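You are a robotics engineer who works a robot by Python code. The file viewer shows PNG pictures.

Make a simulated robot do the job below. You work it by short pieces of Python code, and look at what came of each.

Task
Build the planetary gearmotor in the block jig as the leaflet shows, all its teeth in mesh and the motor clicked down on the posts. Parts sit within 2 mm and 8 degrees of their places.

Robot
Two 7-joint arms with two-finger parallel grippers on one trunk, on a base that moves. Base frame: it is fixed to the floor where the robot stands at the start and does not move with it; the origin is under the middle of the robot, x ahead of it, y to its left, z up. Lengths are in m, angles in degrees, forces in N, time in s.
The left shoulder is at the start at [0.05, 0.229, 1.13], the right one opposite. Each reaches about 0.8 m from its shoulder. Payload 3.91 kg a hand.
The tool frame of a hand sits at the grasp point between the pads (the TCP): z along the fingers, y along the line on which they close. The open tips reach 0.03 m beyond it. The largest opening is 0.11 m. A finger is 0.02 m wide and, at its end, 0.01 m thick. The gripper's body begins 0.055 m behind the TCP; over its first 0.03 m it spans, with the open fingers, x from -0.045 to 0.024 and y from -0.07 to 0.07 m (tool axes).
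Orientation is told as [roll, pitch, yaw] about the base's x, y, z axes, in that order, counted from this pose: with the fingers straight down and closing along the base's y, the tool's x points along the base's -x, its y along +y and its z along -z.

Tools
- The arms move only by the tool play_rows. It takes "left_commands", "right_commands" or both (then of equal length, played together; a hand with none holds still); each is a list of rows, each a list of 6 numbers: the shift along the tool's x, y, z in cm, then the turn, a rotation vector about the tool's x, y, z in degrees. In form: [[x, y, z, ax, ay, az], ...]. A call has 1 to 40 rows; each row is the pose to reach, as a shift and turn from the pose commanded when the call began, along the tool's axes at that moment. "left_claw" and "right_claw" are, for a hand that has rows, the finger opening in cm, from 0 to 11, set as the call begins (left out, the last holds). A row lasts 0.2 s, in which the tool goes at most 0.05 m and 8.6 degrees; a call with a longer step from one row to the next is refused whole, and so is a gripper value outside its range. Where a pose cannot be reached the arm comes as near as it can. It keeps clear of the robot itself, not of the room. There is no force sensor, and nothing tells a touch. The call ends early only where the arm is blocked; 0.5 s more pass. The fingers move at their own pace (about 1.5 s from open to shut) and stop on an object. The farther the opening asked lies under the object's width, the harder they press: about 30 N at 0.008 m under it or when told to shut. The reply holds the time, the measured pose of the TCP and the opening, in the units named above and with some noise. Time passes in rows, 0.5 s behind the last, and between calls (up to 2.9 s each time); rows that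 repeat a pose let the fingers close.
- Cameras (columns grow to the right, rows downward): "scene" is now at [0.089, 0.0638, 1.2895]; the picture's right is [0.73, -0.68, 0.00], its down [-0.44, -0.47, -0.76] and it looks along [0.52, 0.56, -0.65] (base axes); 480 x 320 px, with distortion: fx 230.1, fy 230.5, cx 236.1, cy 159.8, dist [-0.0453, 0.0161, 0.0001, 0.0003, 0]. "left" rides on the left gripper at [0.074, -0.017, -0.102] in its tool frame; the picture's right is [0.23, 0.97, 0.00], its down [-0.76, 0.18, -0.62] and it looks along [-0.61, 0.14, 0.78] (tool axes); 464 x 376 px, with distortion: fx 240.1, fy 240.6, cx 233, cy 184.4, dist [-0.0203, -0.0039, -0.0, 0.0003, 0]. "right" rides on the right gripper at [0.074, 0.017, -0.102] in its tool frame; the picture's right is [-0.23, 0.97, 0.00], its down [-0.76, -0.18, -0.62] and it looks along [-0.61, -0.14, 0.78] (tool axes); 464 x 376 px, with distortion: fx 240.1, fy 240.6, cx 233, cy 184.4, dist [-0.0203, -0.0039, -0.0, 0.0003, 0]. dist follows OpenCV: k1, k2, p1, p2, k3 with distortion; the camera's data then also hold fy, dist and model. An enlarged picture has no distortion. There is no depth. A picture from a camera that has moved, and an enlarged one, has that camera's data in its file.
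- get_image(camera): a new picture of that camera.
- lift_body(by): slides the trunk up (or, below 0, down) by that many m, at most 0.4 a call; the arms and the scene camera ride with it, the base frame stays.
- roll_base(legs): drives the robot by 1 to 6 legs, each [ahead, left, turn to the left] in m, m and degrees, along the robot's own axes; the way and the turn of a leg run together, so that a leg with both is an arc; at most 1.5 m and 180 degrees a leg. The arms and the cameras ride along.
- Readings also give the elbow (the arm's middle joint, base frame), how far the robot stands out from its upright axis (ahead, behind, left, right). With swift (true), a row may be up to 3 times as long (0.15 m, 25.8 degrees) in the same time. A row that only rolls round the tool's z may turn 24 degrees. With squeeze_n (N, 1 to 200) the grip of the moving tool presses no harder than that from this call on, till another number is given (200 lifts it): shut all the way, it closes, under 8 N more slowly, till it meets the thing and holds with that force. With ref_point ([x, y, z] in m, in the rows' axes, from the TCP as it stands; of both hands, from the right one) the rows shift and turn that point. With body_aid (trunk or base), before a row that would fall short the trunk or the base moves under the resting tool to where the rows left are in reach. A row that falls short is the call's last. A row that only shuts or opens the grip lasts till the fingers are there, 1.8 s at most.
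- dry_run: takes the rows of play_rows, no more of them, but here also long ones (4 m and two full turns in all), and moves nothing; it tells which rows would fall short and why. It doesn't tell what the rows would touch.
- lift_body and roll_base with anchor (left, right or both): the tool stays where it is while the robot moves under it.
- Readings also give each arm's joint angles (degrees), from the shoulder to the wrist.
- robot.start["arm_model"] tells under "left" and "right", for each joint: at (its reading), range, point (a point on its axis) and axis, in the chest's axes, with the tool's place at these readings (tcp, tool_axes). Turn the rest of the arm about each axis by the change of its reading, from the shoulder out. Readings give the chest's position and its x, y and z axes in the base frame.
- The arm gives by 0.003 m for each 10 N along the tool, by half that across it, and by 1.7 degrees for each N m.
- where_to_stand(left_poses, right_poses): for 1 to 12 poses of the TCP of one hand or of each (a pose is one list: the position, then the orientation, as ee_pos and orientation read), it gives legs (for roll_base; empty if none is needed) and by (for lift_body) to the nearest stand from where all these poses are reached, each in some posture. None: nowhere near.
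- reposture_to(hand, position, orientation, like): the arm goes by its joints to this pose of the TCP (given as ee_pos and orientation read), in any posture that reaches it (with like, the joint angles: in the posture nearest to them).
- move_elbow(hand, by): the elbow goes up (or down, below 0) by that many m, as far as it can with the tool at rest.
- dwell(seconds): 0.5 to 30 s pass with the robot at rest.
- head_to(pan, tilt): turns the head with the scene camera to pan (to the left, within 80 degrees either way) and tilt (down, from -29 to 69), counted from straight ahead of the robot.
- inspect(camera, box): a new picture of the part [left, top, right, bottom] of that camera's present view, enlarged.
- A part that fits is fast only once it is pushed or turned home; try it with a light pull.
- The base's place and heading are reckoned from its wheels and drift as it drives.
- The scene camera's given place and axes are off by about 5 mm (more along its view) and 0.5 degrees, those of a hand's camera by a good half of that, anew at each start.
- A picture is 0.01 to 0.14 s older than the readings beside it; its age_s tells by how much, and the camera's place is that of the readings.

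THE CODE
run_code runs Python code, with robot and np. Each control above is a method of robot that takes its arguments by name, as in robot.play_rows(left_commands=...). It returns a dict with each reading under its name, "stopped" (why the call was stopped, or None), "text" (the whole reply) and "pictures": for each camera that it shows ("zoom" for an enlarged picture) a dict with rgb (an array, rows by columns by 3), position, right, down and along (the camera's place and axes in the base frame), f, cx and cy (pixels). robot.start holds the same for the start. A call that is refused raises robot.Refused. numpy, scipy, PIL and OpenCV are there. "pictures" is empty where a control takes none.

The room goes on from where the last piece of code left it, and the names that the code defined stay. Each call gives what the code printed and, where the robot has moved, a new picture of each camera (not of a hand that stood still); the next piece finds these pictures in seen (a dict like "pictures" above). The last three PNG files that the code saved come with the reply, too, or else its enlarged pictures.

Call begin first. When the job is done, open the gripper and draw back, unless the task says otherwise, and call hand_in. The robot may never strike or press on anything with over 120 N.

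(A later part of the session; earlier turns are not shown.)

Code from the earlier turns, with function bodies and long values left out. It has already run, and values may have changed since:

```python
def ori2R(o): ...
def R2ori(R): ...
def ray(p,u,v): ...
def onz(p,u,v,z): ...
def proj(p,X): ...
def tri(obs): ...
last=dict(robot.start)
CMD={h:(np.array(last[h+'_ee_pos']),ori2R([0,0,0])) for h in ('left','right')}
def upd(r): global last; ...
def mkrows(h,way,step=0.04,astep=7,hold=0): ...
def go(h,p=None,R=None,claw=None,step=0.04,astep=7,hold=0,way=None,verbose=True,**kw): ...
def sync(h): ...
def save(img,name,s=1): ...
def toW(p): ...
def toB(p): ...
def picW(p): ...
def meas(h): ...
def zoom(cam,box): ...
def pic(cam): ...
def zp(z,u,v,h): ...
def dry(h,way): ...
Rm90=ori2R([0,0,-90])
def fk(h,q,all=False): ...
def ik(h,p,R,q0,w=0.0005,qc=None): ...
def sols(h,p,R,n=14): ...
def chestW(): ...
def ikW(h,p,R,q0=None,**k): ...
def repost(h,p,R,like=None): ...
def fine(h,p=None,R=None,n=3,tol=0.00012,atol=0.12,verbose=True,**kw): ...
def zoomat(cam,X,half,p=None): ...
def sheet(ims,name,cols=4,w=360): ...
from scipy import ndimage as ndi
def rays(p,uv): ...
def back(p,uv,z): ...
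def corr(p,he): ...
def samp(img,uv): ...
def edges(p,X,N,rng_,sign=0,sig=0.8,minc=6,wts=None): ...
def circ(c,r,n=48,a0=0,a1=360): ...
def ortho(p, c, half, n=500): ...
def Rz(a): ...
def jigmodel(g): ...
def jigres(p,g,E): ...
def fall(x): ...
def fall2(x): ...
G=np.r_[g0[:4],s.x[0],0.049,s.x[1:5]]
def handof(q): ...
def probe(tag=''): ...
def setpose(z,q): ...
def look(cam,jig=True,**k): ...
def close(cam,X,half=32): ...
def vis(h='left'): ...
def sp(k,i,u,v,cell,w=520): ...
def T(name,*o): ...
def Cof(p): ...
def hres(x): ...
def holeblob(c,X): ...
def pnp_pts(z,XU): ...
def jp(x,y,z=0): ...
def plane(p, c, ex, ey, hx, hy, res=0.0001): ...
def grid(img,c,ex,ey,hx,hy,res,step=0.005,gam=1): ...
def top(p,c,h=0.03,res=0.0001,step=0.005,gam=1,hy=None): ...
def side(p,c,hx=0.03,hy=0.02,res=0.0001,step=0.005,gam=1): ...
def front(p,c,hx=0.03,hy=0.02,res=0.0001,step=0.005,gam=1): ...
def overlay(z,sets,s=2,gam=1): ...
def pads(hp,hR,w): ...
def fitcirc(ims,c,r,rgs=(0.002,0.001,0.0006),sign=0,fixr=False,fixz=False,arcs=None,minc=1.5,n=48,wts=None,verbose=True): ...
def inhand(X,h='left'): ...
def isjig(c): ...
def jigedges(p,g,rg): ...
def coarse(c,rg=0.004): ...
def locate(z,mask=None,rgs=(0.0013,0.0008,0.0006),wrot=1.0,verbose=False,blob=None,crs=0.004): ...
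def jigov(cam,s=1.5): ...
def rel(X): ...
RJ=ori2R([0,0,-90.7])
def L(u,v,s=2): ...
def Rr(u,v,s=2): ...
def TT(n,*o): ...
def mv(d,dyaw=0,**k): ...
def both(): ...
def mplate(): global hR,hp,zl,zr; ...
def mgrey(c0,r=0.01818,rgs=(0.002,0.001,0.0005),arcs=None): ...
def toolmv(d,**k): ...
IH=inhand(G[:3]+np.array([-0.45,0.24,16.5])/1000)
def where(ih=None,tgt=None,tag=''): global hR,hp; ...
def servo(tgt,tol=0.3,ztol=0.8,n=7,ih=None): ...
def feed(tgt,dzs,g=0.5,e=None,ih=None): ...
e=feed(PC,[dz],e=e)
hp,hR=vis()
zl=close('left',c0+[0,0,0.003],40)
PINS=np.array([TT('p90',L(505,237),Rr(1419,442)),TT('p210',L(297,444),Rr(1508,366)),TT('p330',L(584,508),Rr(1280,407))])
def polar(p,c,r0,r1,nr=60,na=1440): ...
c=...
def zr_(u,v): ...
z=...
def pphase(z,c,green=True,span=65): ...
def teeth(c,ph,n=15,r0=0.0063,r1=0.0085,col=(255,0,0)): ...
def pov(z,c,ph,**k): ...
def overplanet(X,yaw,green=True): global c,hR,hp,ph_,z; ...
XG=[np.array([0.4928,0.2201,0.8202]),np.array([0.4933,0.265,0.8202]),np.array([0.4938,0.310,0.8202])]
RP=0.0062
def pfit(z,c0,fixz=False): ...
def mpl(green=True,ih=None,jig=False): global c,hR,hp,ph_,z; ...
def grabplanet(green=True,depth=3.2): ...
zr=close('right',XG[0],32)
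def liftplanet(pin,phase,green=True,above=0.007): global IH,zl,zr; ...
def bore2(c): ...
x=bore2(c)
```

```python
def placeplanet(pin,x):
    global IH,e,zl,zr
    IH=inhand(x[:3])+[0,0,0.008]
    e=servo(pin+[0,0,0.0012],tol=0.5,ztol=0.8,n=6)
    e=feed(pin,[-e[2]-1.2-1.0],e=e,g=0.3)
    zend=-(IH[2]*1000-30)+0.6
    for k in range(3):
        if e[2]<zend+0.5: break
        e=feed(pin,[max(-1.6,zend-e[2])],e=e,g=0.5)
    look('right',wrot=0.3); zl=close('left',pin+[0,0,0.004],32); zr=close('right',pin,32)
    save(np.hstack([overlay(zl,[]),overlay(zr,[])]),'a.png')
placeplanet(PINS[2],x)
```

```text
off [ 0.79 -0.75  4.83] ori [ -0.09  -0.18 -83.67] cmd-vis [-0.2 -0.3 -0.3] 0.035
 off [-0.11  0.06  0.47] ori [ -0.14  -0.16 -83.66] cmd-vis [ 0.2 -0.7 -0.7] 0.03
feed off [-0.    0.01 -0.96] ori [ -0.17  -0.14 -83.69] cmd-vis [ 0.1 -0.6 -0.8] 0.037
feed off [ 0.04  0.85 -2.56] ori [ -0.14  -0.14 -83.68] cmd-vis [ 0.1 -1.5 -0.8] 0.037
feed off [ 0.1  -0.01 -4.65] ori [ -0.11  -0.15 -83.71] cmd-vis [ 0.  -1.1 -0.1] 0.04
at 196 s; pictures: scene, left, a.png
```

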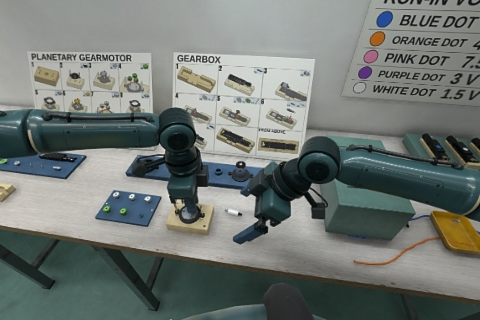

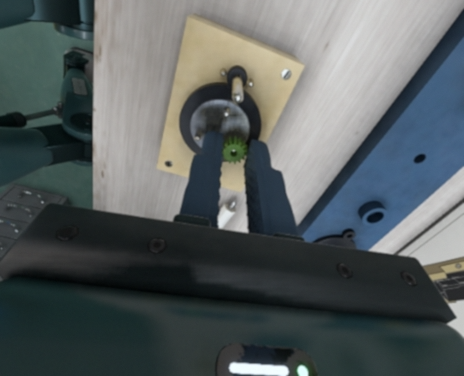

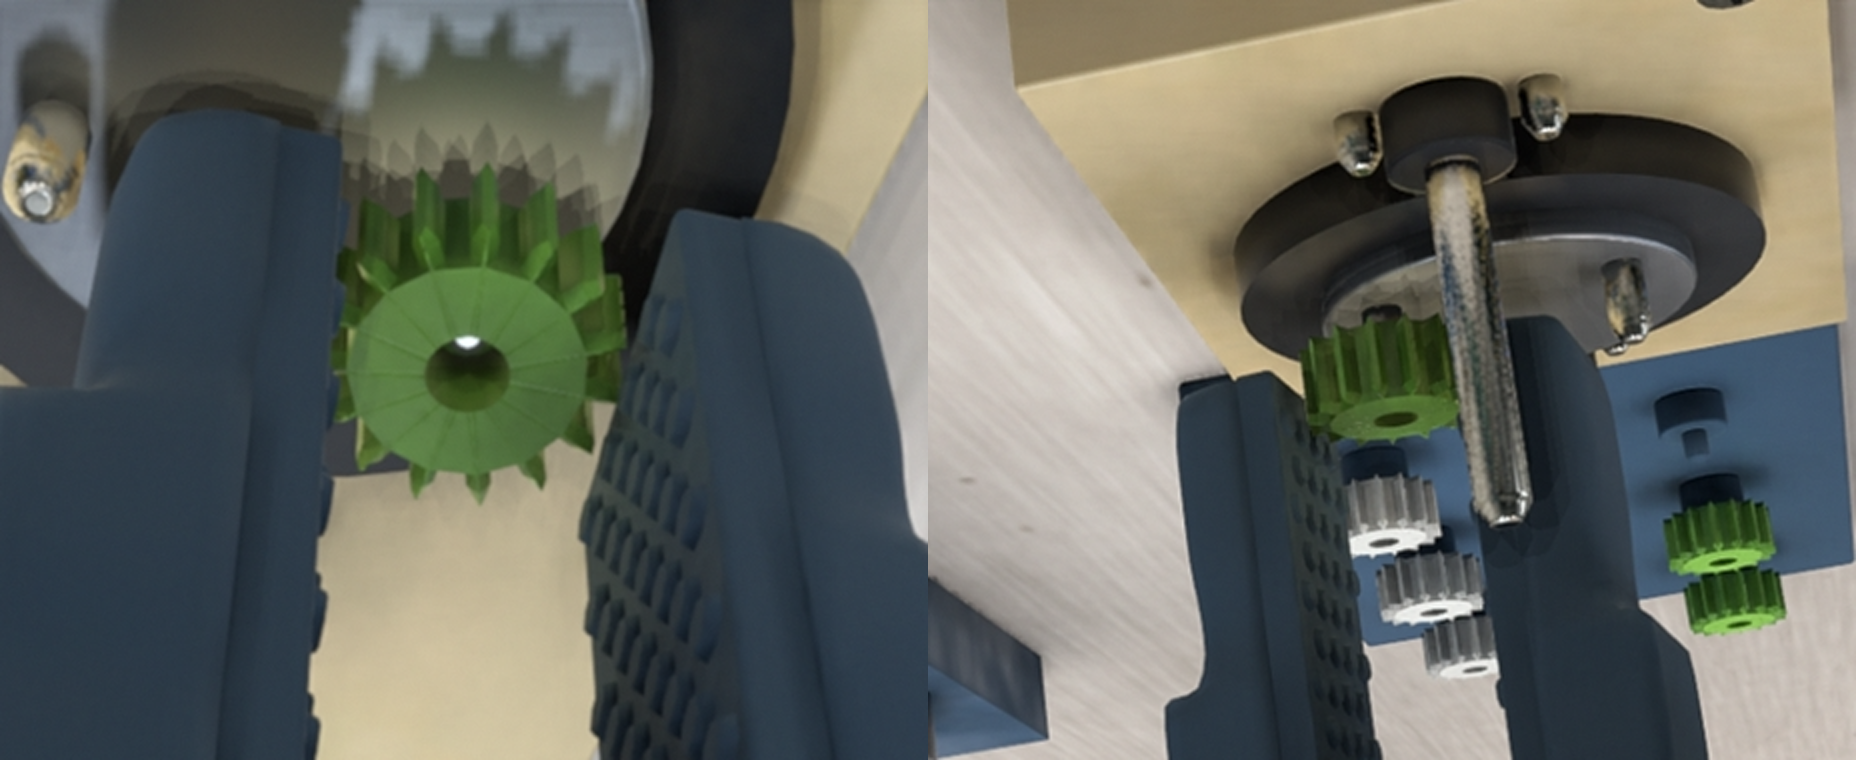

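```python
def release(w,up=35):
    go('left',claw=w,hold=3,verbose=False); mv([0,0,4]); mv([0,0,up-4],step=0.012)
def survey(P,green=True,zoff=0.0,meas_=()):
    global zl,zr,hp,hR
    both(); hp,hR=vis(); c0=P.mean(0)
    zl=close('left',c0,38); zr=close('right',c0,32); sets=[]; res={}
    for k in meas_:
        c_=pfit(zl,P[k]+[0,0,zoff],fixz=True); p_=pphase(zl,c_,green); res[k]=(c_,p_)
        print(k,'planet rel',rel(c_),'off pin',np.round((c_-P[k])*1000,2),'phase',round(p_,1))
        sets+=[(circ(c_,RP)[0],(255,0,0),True)]+teeth(c_,p_)
    save(np.hstack([overlay(zl,sets+[(P,(0,255,255),None)]),overlay(zr,[s_ for s_ in sets if s_[2]]+[(P,(0,255,255),None)])]),'a.png'); return res
release(1.95,25)
go('left',[G[0],G[1]-0.012,0.90],RJ,claw=6,hold=2,verbose=False)
res=survey(PINS,meas_=[2])
```

```text
2 planet rel [11.66 -6.34 16.89] off pin [0.16 0.18 0.  ] phase 6.7
at 199 s; pictures: scene, left, a.png
```

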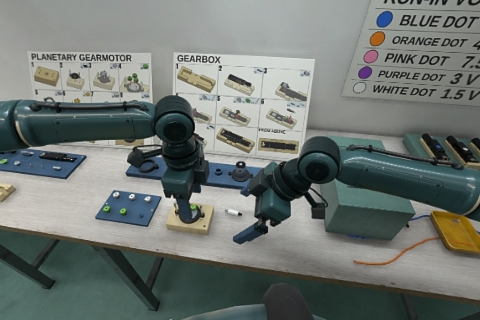

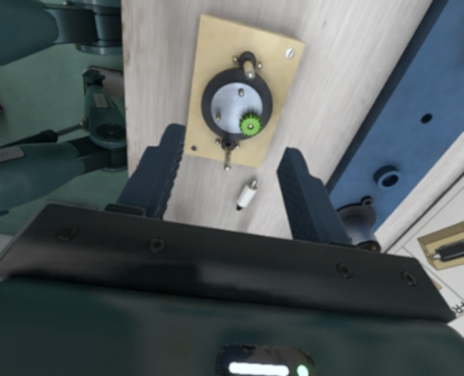

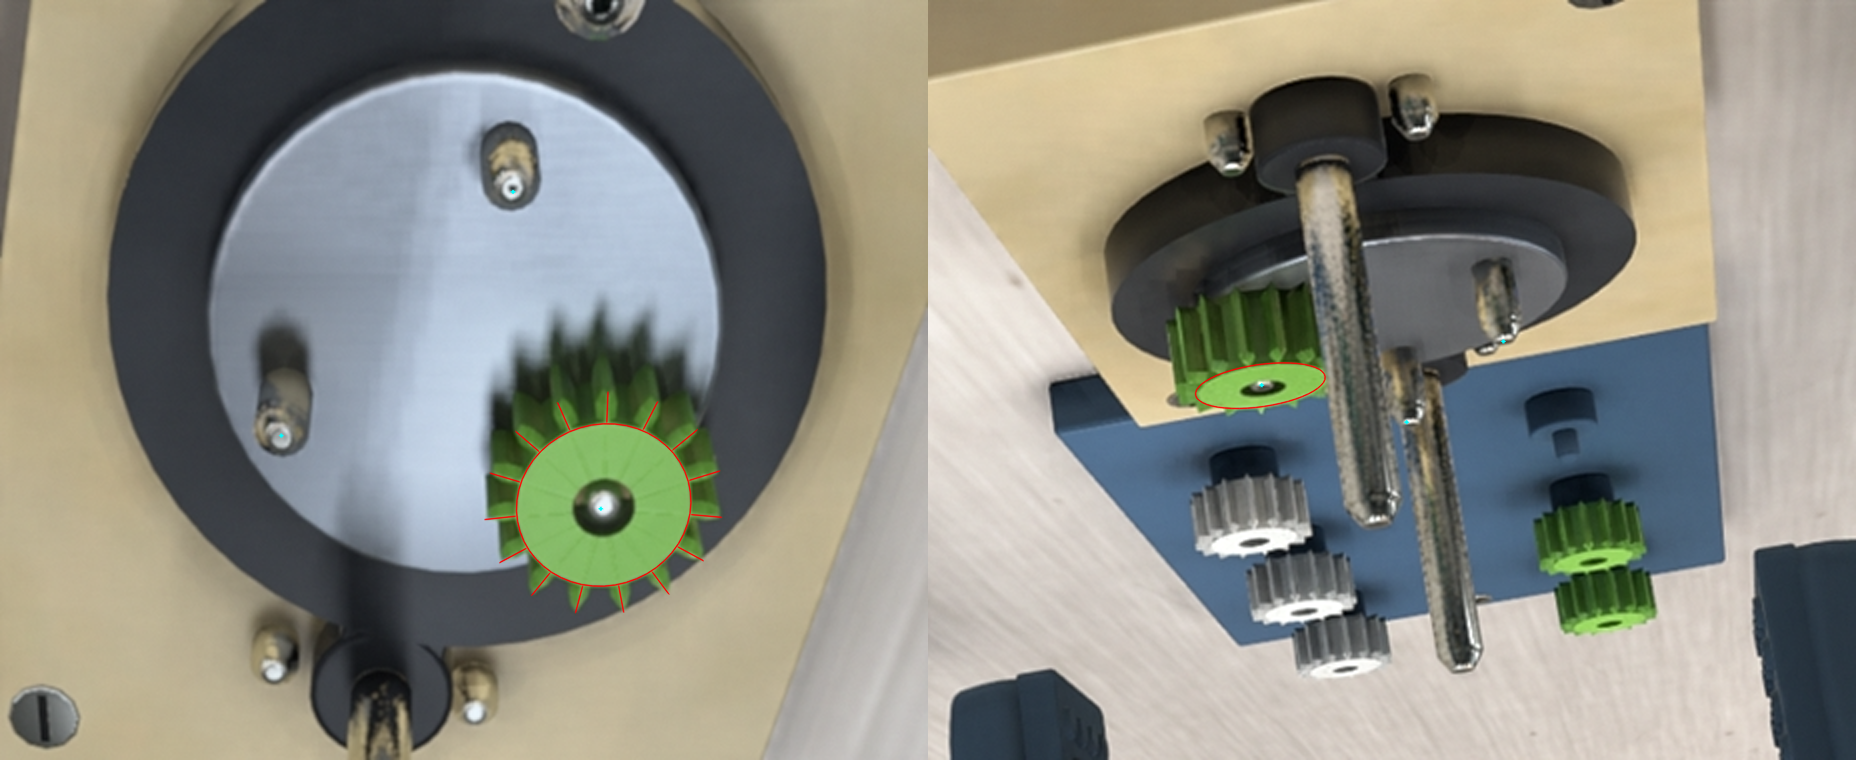

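```python
RP=0.00621
def liftplanet(pin,phase,green=True,above=0.006):
    global IH,zr,zl
    go('left',claw=0,squeeze_n=10,hold=3,verbose=False)
    mv([0,0,15],step=0.005)
    IH=mpl(green,np.array([0,0,0.0267])); print('w',last['left_gripper_width'])
    dy=(phase-ph_+12)%24-12; R=Rz(dy)@CMD['left'][1]
    t=pin+[0,0,0.008+above]-R@IH+np.array([0.0001,-0.0006,-0.0005])
    p=CMD['left'][0]
    go('left',way=[([p[0],p[1],0.915],CMD['left'][1]),([t[0],t[1],0.915],R),(t,R)],step=0.02,hold=1,verbose=False)
    i=mpl(green,IH,jig=True); look('right',wrot=0.3); zl=z; zr=close('right',c,32)
    x=bore2(c); print('two-view in hand',np.round(inhand(x[:3])*1000,2),'off pin',np.round((x[:3]-pin)*1000,2))
    save(np.hstack([pov(zl,x[:3],ph_),overlay(zr,[(circ(x[:3],x[3])[0],(255,0,0),True),(PINS,(0,255,255),None)])]),'a.png')
    return x
PINS[0,0]-=0.0001
overplanet(XG[1],-90); grabplanet()
x=liftplanet(PINS[1],6.2)
```

```text
planet [0.4945 0.2655 0.8201] in hand [-0.9226  1.5513 39.3426] phase 6.163591925167097
in hand [ 0.91 -0.33 29.68] phase 6.2 yaw -95.7
in hand [-1.02  0.14 26.58] phase 6.2 yaw -95.6
in hand [-1.21  0.18 26.59] phase 6.2 yaw -95.6
w 0.0162
in hand [-1.16  0.18 26.51] phase 6.2 yaw -95.6
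two-view in hand [-1.29  0.17 26.51] off pin [-0.01  0.49 14.78]
at 210 s; pictures: scene, left, a.png
```

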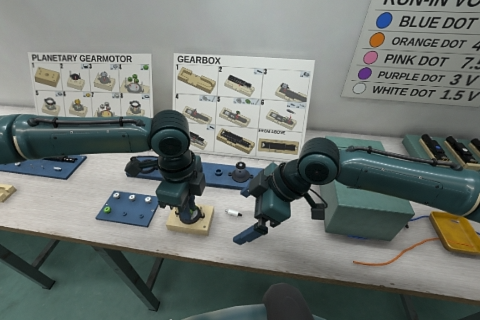

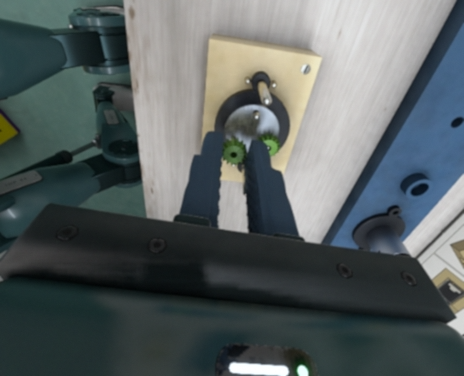

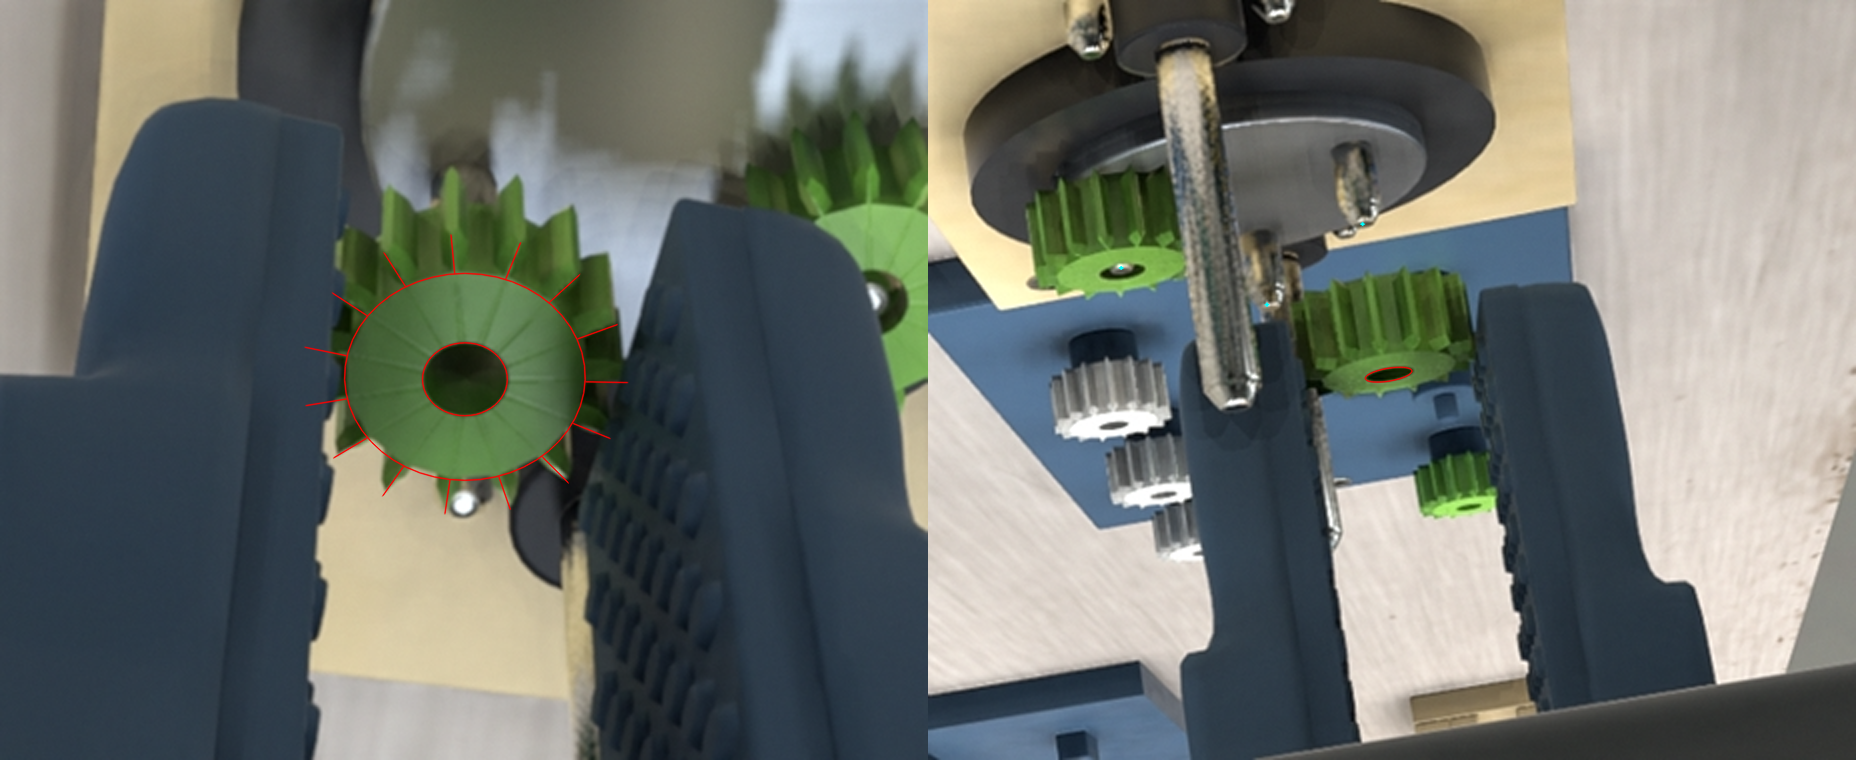

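```python
def placeplanet(pin,x):
    global IH,e,zl,zr
    IH=inhand(x[:3])+[0,0,0.008]
    e=servo(pin+[0,0,0.0012],tol=0.5,ztol=0.8,n=6)
    e=feed(pin,[-e[2]-1.2-1.0],e=e,g=0.3)
    zend=-(IH[2]*1000-30)+0.8
    for k in range(4):
        if e[2]<zend+0.7: break
        e=feed(pin,[max(-1.3,0.8*(zend-e[2]))],e=e,g=0.5)
    look('right',wrot=0.3); zl=close('left',pin+[0,0,0.004],32); zr=close('right',pin,32)
    save(np.hstack([overlay(zl,[]),overlay(zr,[])]),'b.png')
placeplanet(PINS[1],x)
```

```text
off [-0.04  0.5   5.58] ori [ -0.22   0.06 -95.61] cmd-vis [-0.  -1.1 -1.2] 0.033
 off [ 0.51 -0.05  0.27] ori [ -0.14   0.01 -95.59] cmd-vis [-0.5 -0.9 -1.5] 0.035
 off [ 0.38 -0.06  0.27] ori [ -0.15  -0.   -95.61] cmd-vis [-0.6 -0.9 -1.6] 0.034
feed off [ 0.48  0.08 -0.81] ori [ -0.16   0.03 -95.6 ] cmd-vis [-0.9 -1.  -1.8] 0.027
feed off [-0.6  -0.2  -2.98] ori [ -0.23   0.08 -95.64] cmd-vis [-0.1 -0.7 -0.9] 0.042
feed off [-0.57 -0.12 -3.09] ori [ -0.23   0.07 -95.63] cmd-vis [ 0.2 -0.7 -1.4] 0.033
at 212 s; pictures: scene, left, b.png
```

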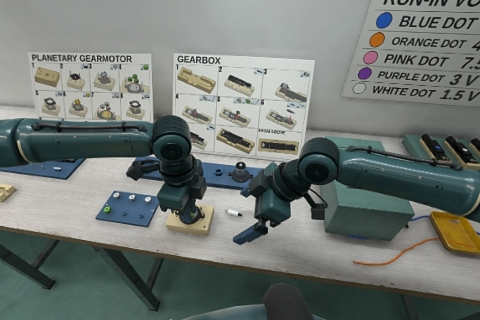

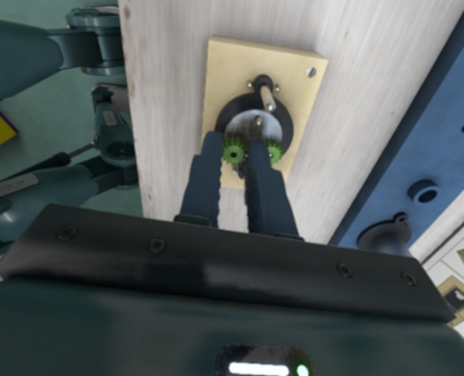

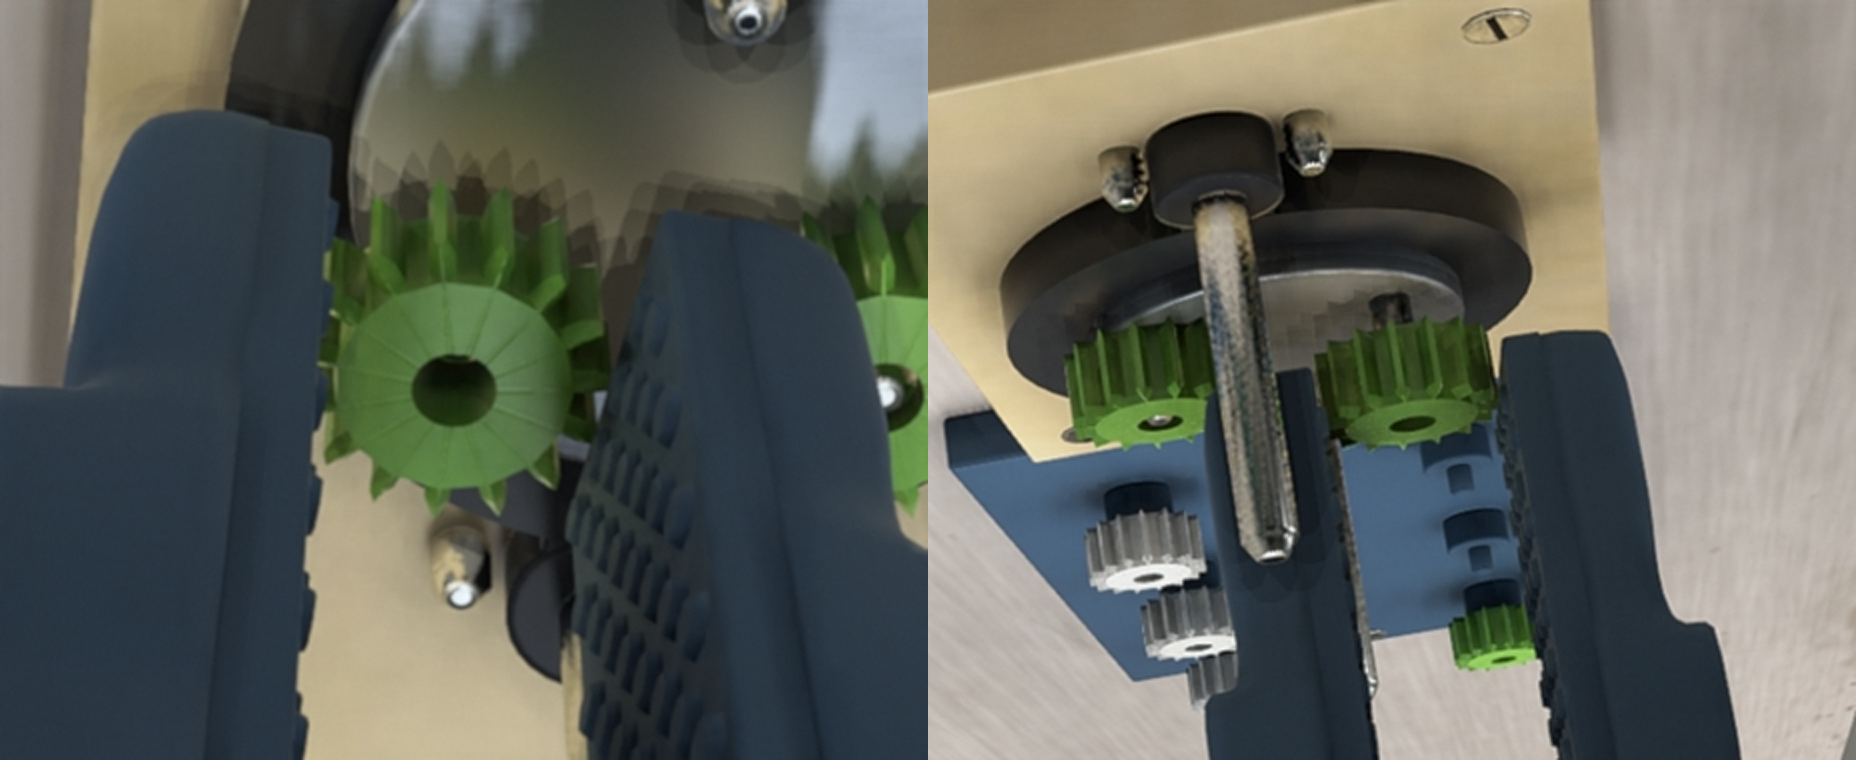

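```python
release(2.0,25)
go('left',[G[0],G[1]-0.012,0.90],RJ,claw=6,hold=2,verbose=False)
res=survey(PINS,meas_=[1,2])
```

```text
1 planet rel [-11.9   -6.    16.87] off pin [-0.23 -0.1   0.  ] phase 6.6
2 planet rel [11.18 -6.16 16.89] off pin [-0.33  0.36  0.  ] phase 6.6
at 216 s; pictures: scene, left, a.png
```

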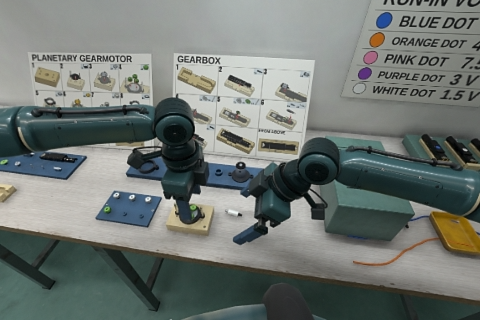

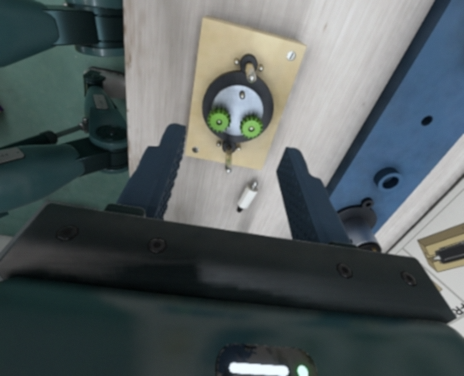

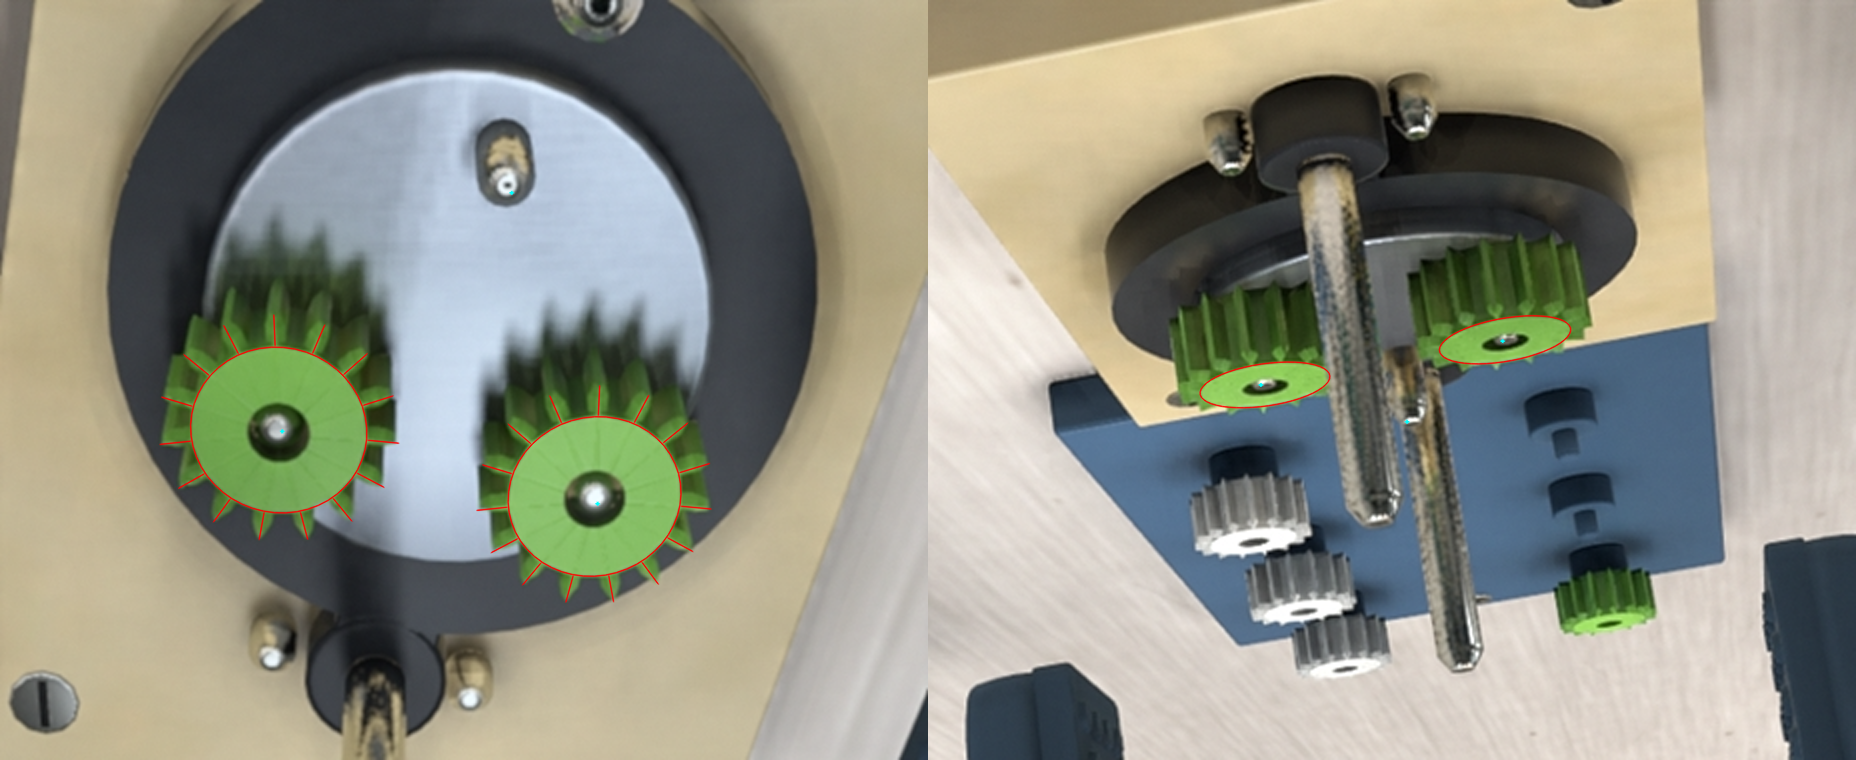

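```python
PINS[0]=back(zl,[(506+.5)/2-.5,(185+.5)/2-.5],G[2]+0.0168)[0]; print(rel(PINS[0]))
overplanet(XG[2],-90); grabplanet()
x=liftplanet(PINS[0],6.3)
```

```text
[-0.3  14.16 16.8 ]
planet [0.4953 0.3113 0.8199] in hand [-0.0117  1.0679 37.6231] phase 17.1650171772392
in hand [ 0.08 -0.16 30.72] phase 17.1 yaw -85.0
in hand [-0.44 -0.01 26.74] phase 17.1 yaw -84.9
in hand [-0.21  0.23 26.76] phase 16.9 yaw -84.9
w 0.016
in hand [-0.25  0.18 26.81] phase 6.2 yaw -95.5
two-view in hand [-0.44  0.24 26.93] off pin [-0.37 -0.5  12.91]
at 227 s; pictures: scene, left, a.png
```

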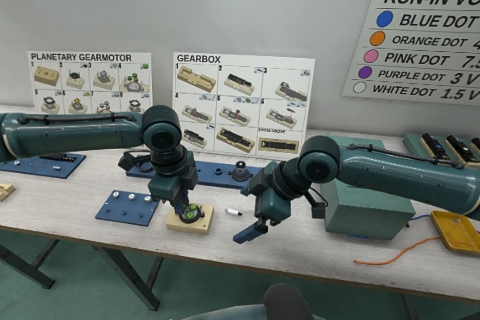

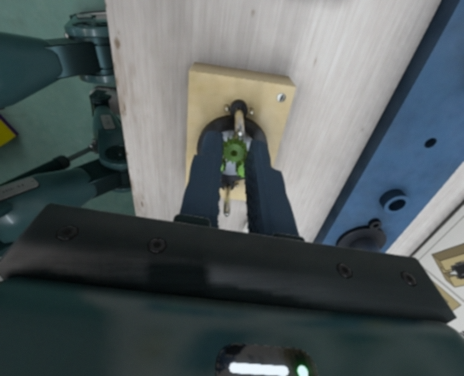

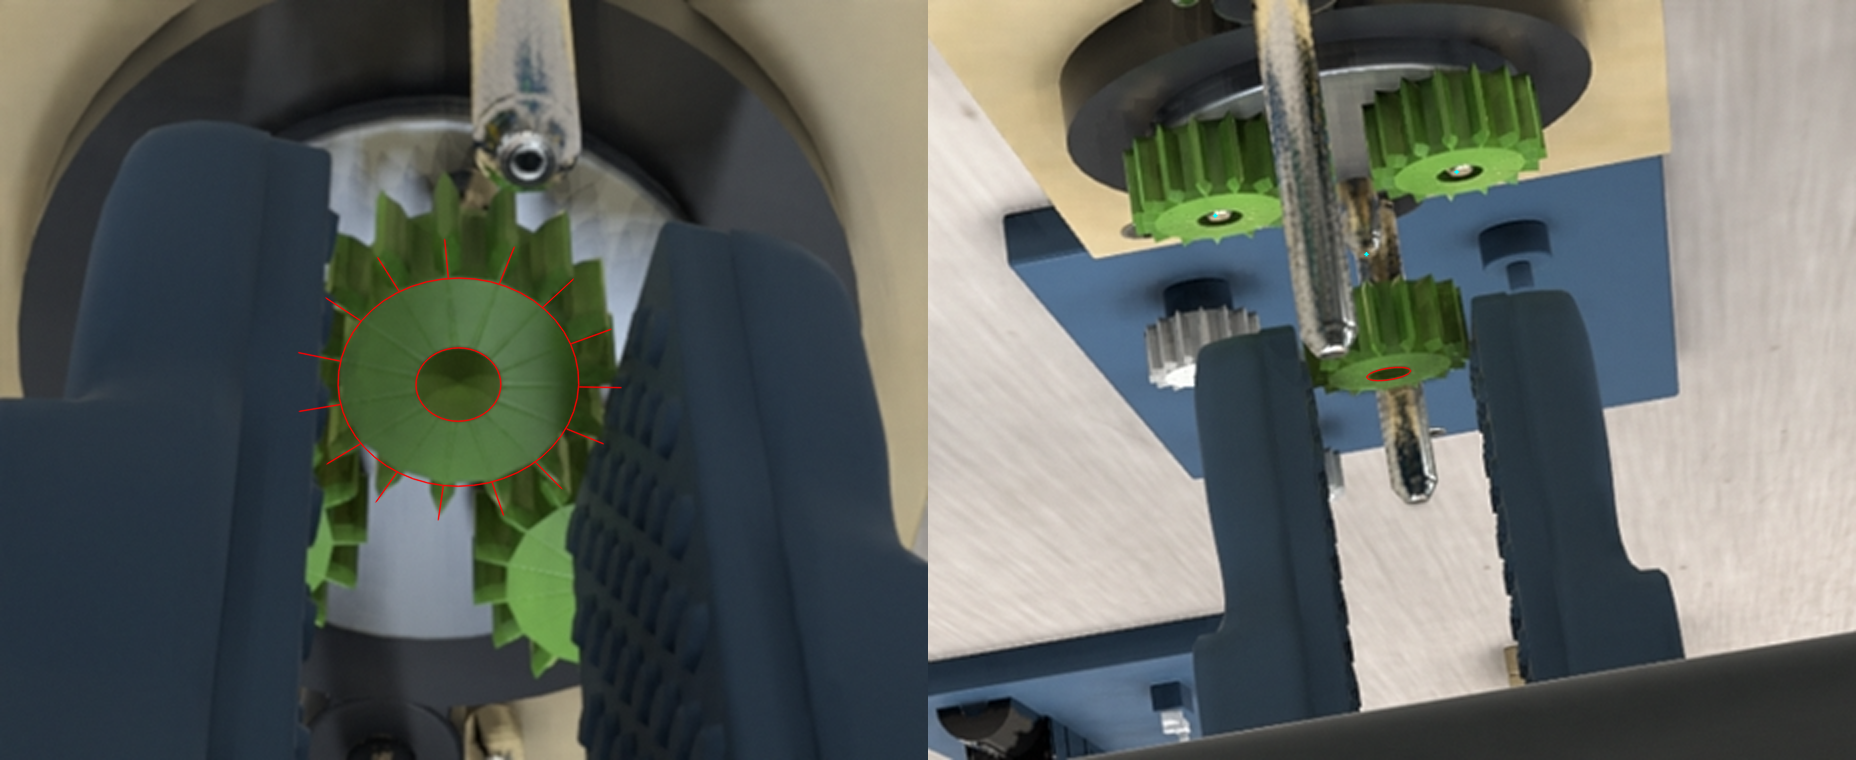

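```python
placeplanet(PINS[0],x)
```

```text
off [-0.38 -0.47  3.69] ori [ -0.05   0.22 -95.55] cmd-vis [ 0.5 -0.2  0.4] 0.032
 off [-0.4  -0.52  0.62] ori [ -0.03   0.18 -95.5 ] cmd-vis [ 0.7  0.1 -0.2] 0.036
 off [0.47 0.57 0.64] ori [ -0.05   0.22 -95.56] cmd-vis [ 0.  -0.7 -0.5] 0.031
 off [0.47 0.56 0.67] ori [ -0.04   0.22 -95.54] cmd-vis [-0.2 -1.  -0.9] 0.028
 off [ 0.4   0.73 -0.39] ori [ -0.06   0.21 -95.49] cmd-vis [-0.4 -1.5 -0.2] 0.034
 off [ 0.53 -0.35  0.43] ori [  0.     0.21 -95.51] cmd-vis [-0.7 -0.8 -0.8] 0.036
 off [-0.63  0.44 -0.36] ori [ -0.14   0.16 -95.53] cmd-vis [ 0.  -1.4 -0.3] 0.029
feed off [-0.66  0.56 -0.43] ori [ -0.09   0.16 -95.53] cmd-vis [ 0.3 -1.7 -0.8] 0.035
feed off [-0.5  -0.46 -1.35] ori [ -0.05   0.22 -95.55] cmd-vis [ 0.5 -0.9 -1.2] 0.035
feed off [-0.36 -0.35 -2.86] ori [ -0.01   0.17 -95.5 ] cmd-vis [ 0.6 -0.8 -1. ] 0.031
feed off [-0.28 -0.32 -3.87] ori [ -0.12   0.19 -95.53] cmd-vis [ 0.7 -0.7 -1. ] 0.027
at 232 s; pictures: scene, left, b.png
```

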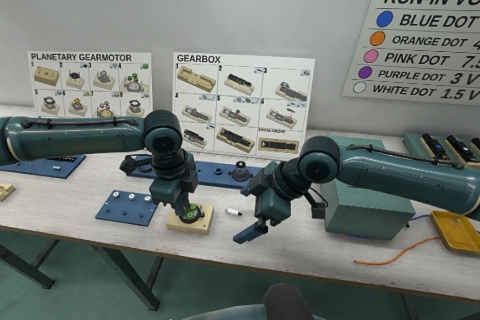

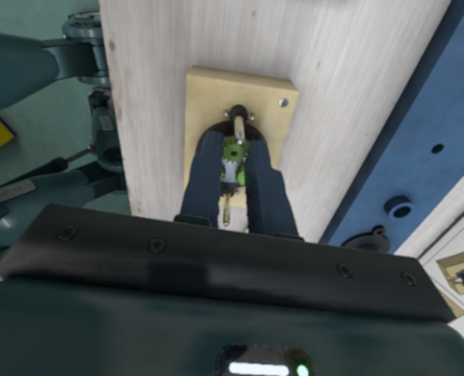

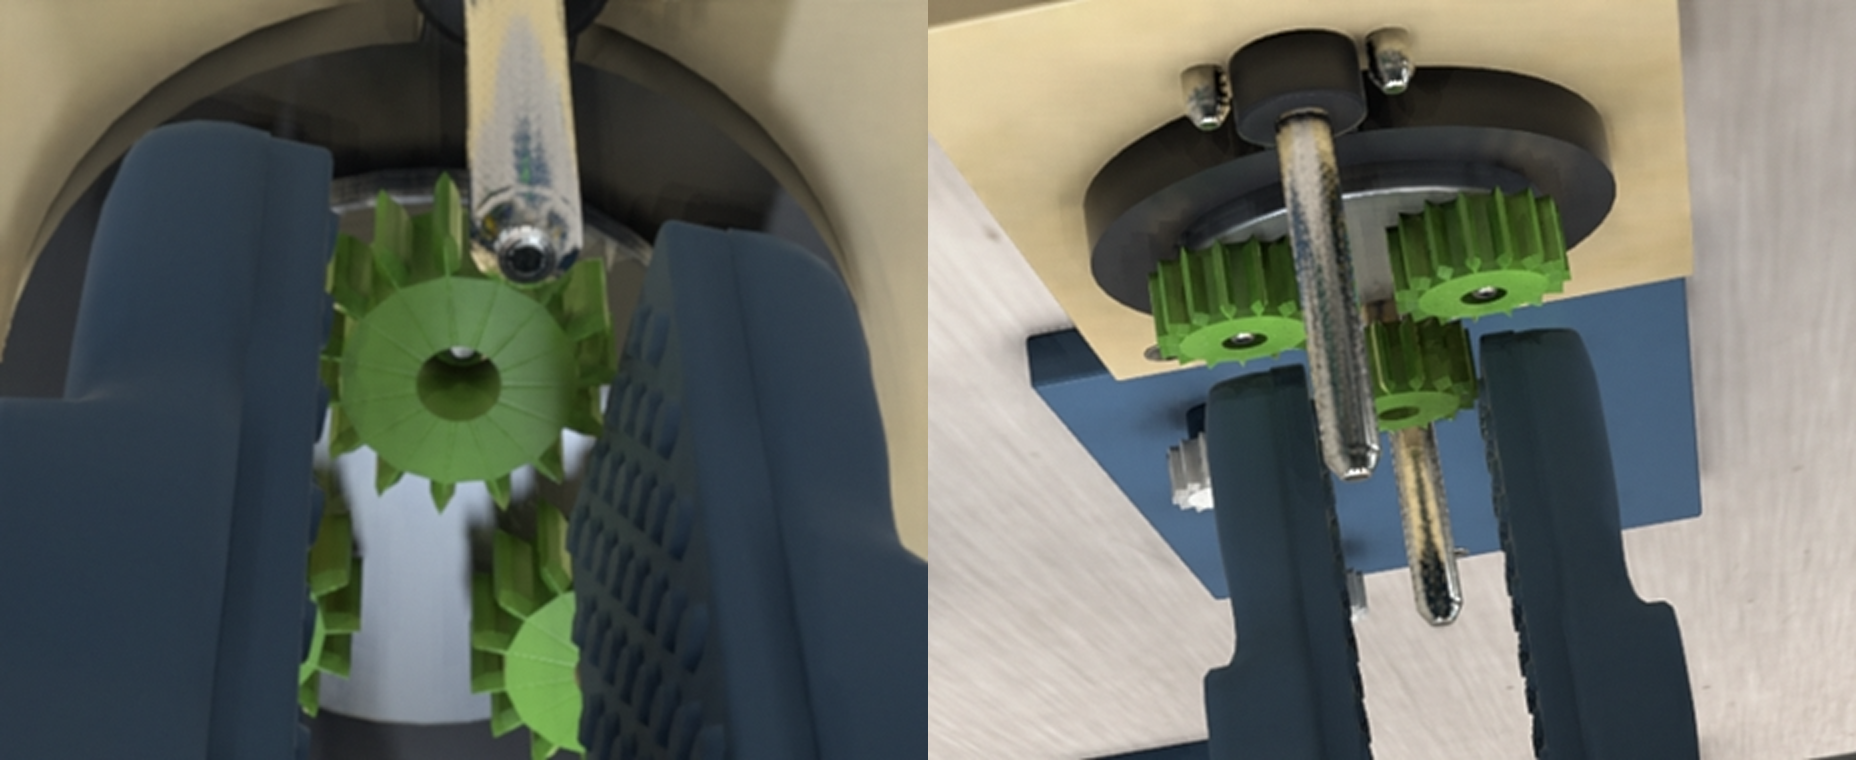

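```python
release(2.0,35)
go('left',[G[0],G[1]-0.014,0.905],RJ,claw=7,hold=2,verbose=False)
res=survey(PINS,meas_=[0,1,2])
zl=close('left',G[:3]+[0,0,0.03],62); zr=close('right',G[:3]+[0,0,0.03],32)
save(np.hstack([overlay(zl,[]),overlay(zr,[])]),'b.png')
```

```text
0 planet rel [-0.41 13.86 16.8 ] off pin [-0.11 -0.3   0.  ] phase 6.7
1 planet rel [-11.9   -6.4   16.87] off pin [-0.23 -0.49  0.  ] phase 6.8
2 planet rel [11.19 -6.41 16.89] off pin [-0.31  0.11  0.  ] phase 6.9
at 235 s; pictures: scene, left, a.png, b.png
```

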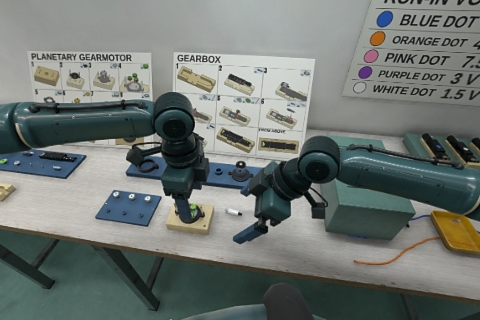

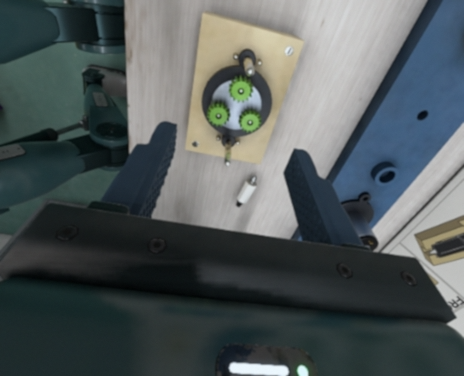

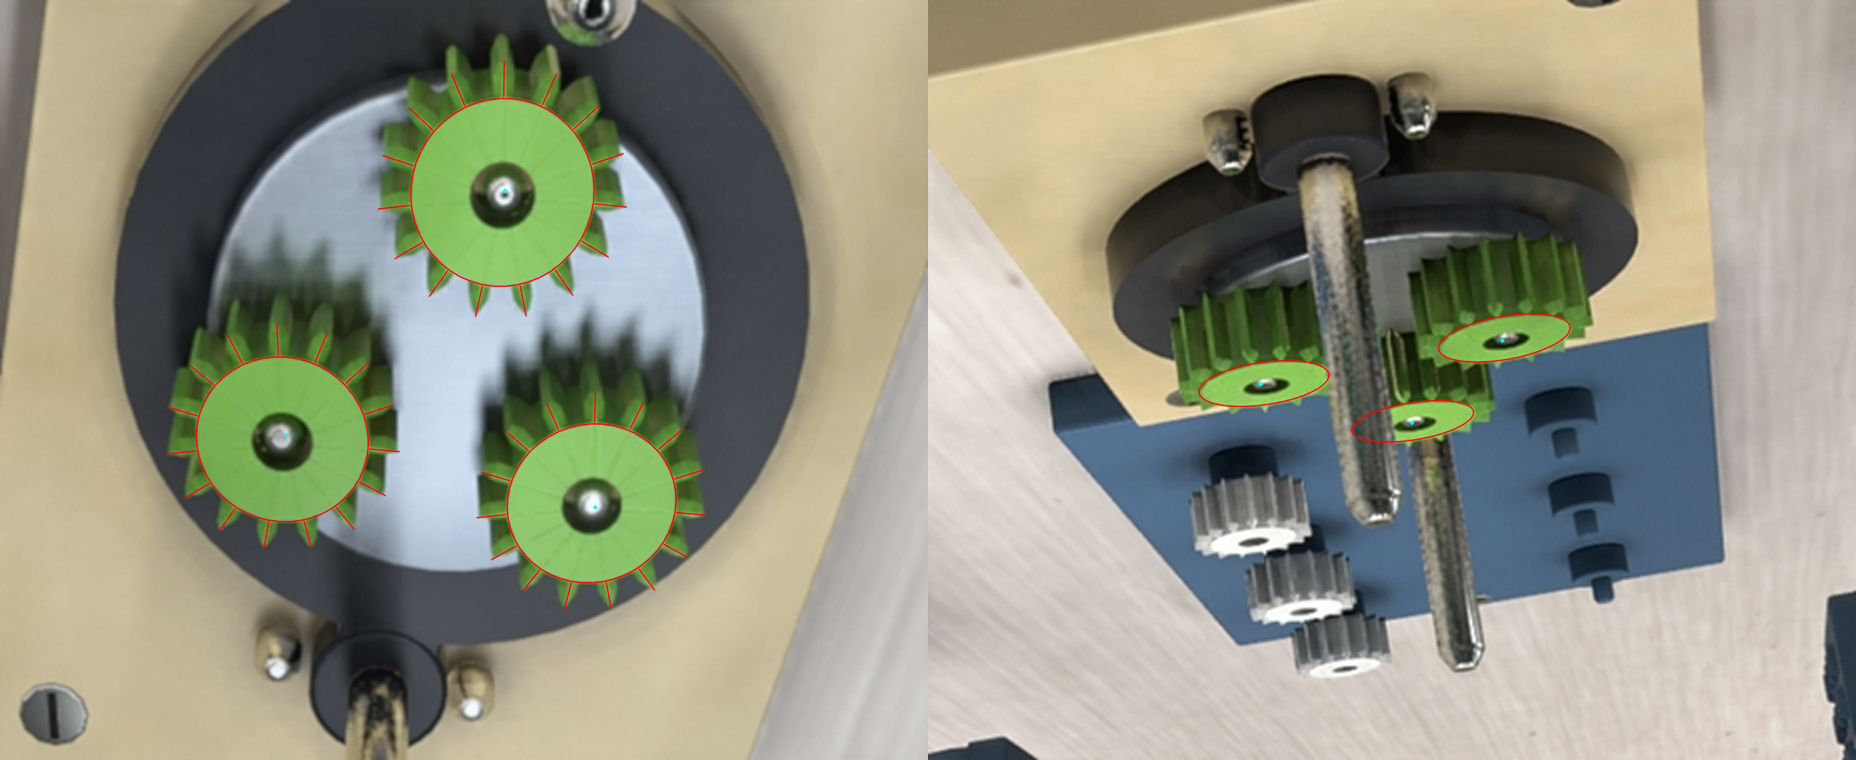

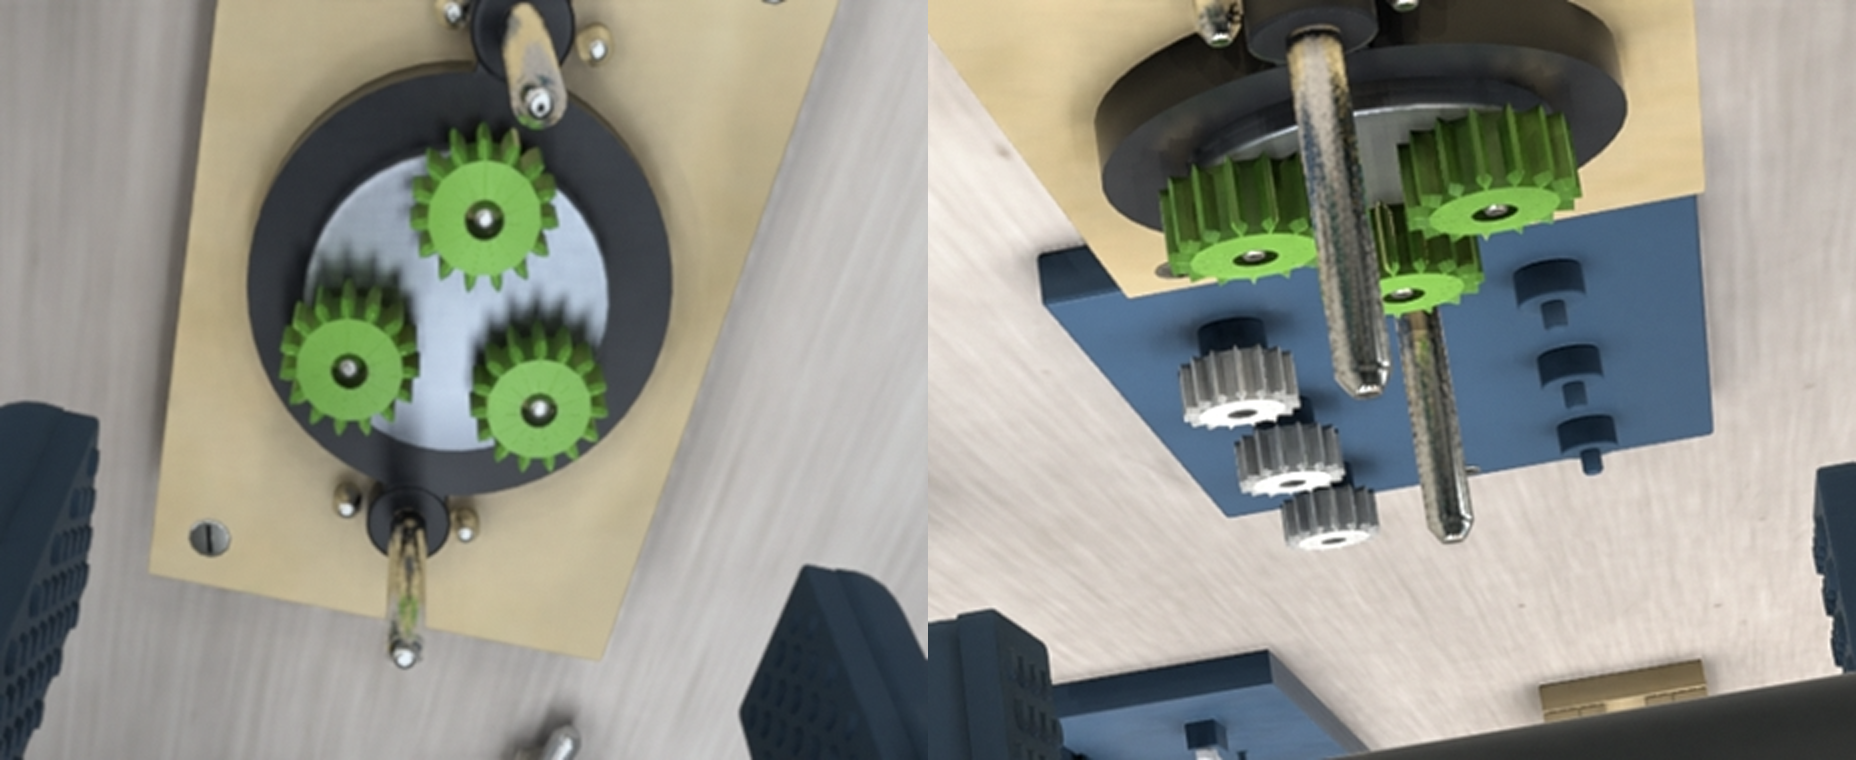

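```python
postA=TT('postA',L(539,103),Rr(1453,537)); postB=TT('postB',L(404,657),Rr(1370,389))
print(np.degrees(np.arctan2(*(postA-postB)[[1,0]])),np.linalg.norm(postA-postB))
RE=0.0309
def mring(c0,ang,z=None,jig=False,rgs=(0.0025,0.0012,0.0006)):
    global hp,hR
    if z is None:
        look('left',jig=jig); z=close('left',c0,66)
    hp,hR=vis()
    u=Rz(ang)@[RE,0,0]
    A=fitcirc([z],c0+u,0.00275,rgs=rgs,fixz=True,fixr=True,sign=1,verbose=False,minc=0.7)[:3]; B=fitcirc([z],c0-u,0.00275,rgs=rgs,fixz=True,fixr=True,sign=1,verbose=False,minc=0.7)[:3]
    k=2*RE/np.linalg.norm(A-B); o=z['position']; A=o+(A-o)*k; B=o+(B-o)*k
    c=(A+B)/2; a=np.degrees(np.arctan2(*(A-B)[[1,0]]))
    print('ring',np.round(c*1000,1),'in hand',np.round(inhand(c)*1000,2),'ang',round(a,2),'hand yaw',round(R2ori(hR)[2],2))
    return z,c,a,A,B
def rov(z,c,A,B,extra=[]): return overlay(z,[(circ(A,0.00275)[0],(255,0,0),True),(circ(B,0.00275)[0],(255,0,0),True),(circ(c,0.0258)[0],(255,0,0),True)]+extra,gam=.55)
X=np.array([0.6548,0.2735,0.824])
go('left',way=[([G[0],G[1],0.92],RJ),([X[0],X[1],0.91],Rm90),([X[0],X[1],0.866],Rm90)],claw=6.4,step=0.025,hold=1)
z,c,a,A,B=mring(X,90)
save(rov(z,c,A,B,pads(hp,hR,0.064)),'a.png')
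```

```text
postA rel [-0.23 31.51 38.65] hand [43.32 -0.92 42.15] [0.05 0.05]
postB rel [ -0.32 -30.29  38.78] hand [-18.48  -0.28  42.04] [0.15 0.15]
89.91386696188758 0.06180275424374241
left t 238.5 pos [0.6551 0.2729 0.8667] err mm [ 0.3 -0.6  0.7] rot [-0.1  0.2 -0.2] w 0.0646
ring [653.9 269.9 818.9] in hand [-3.17 -1.43 47.09] ang 90.11 hand yaw -90.27
at 239 s; pictures: scene, left, a.png
```

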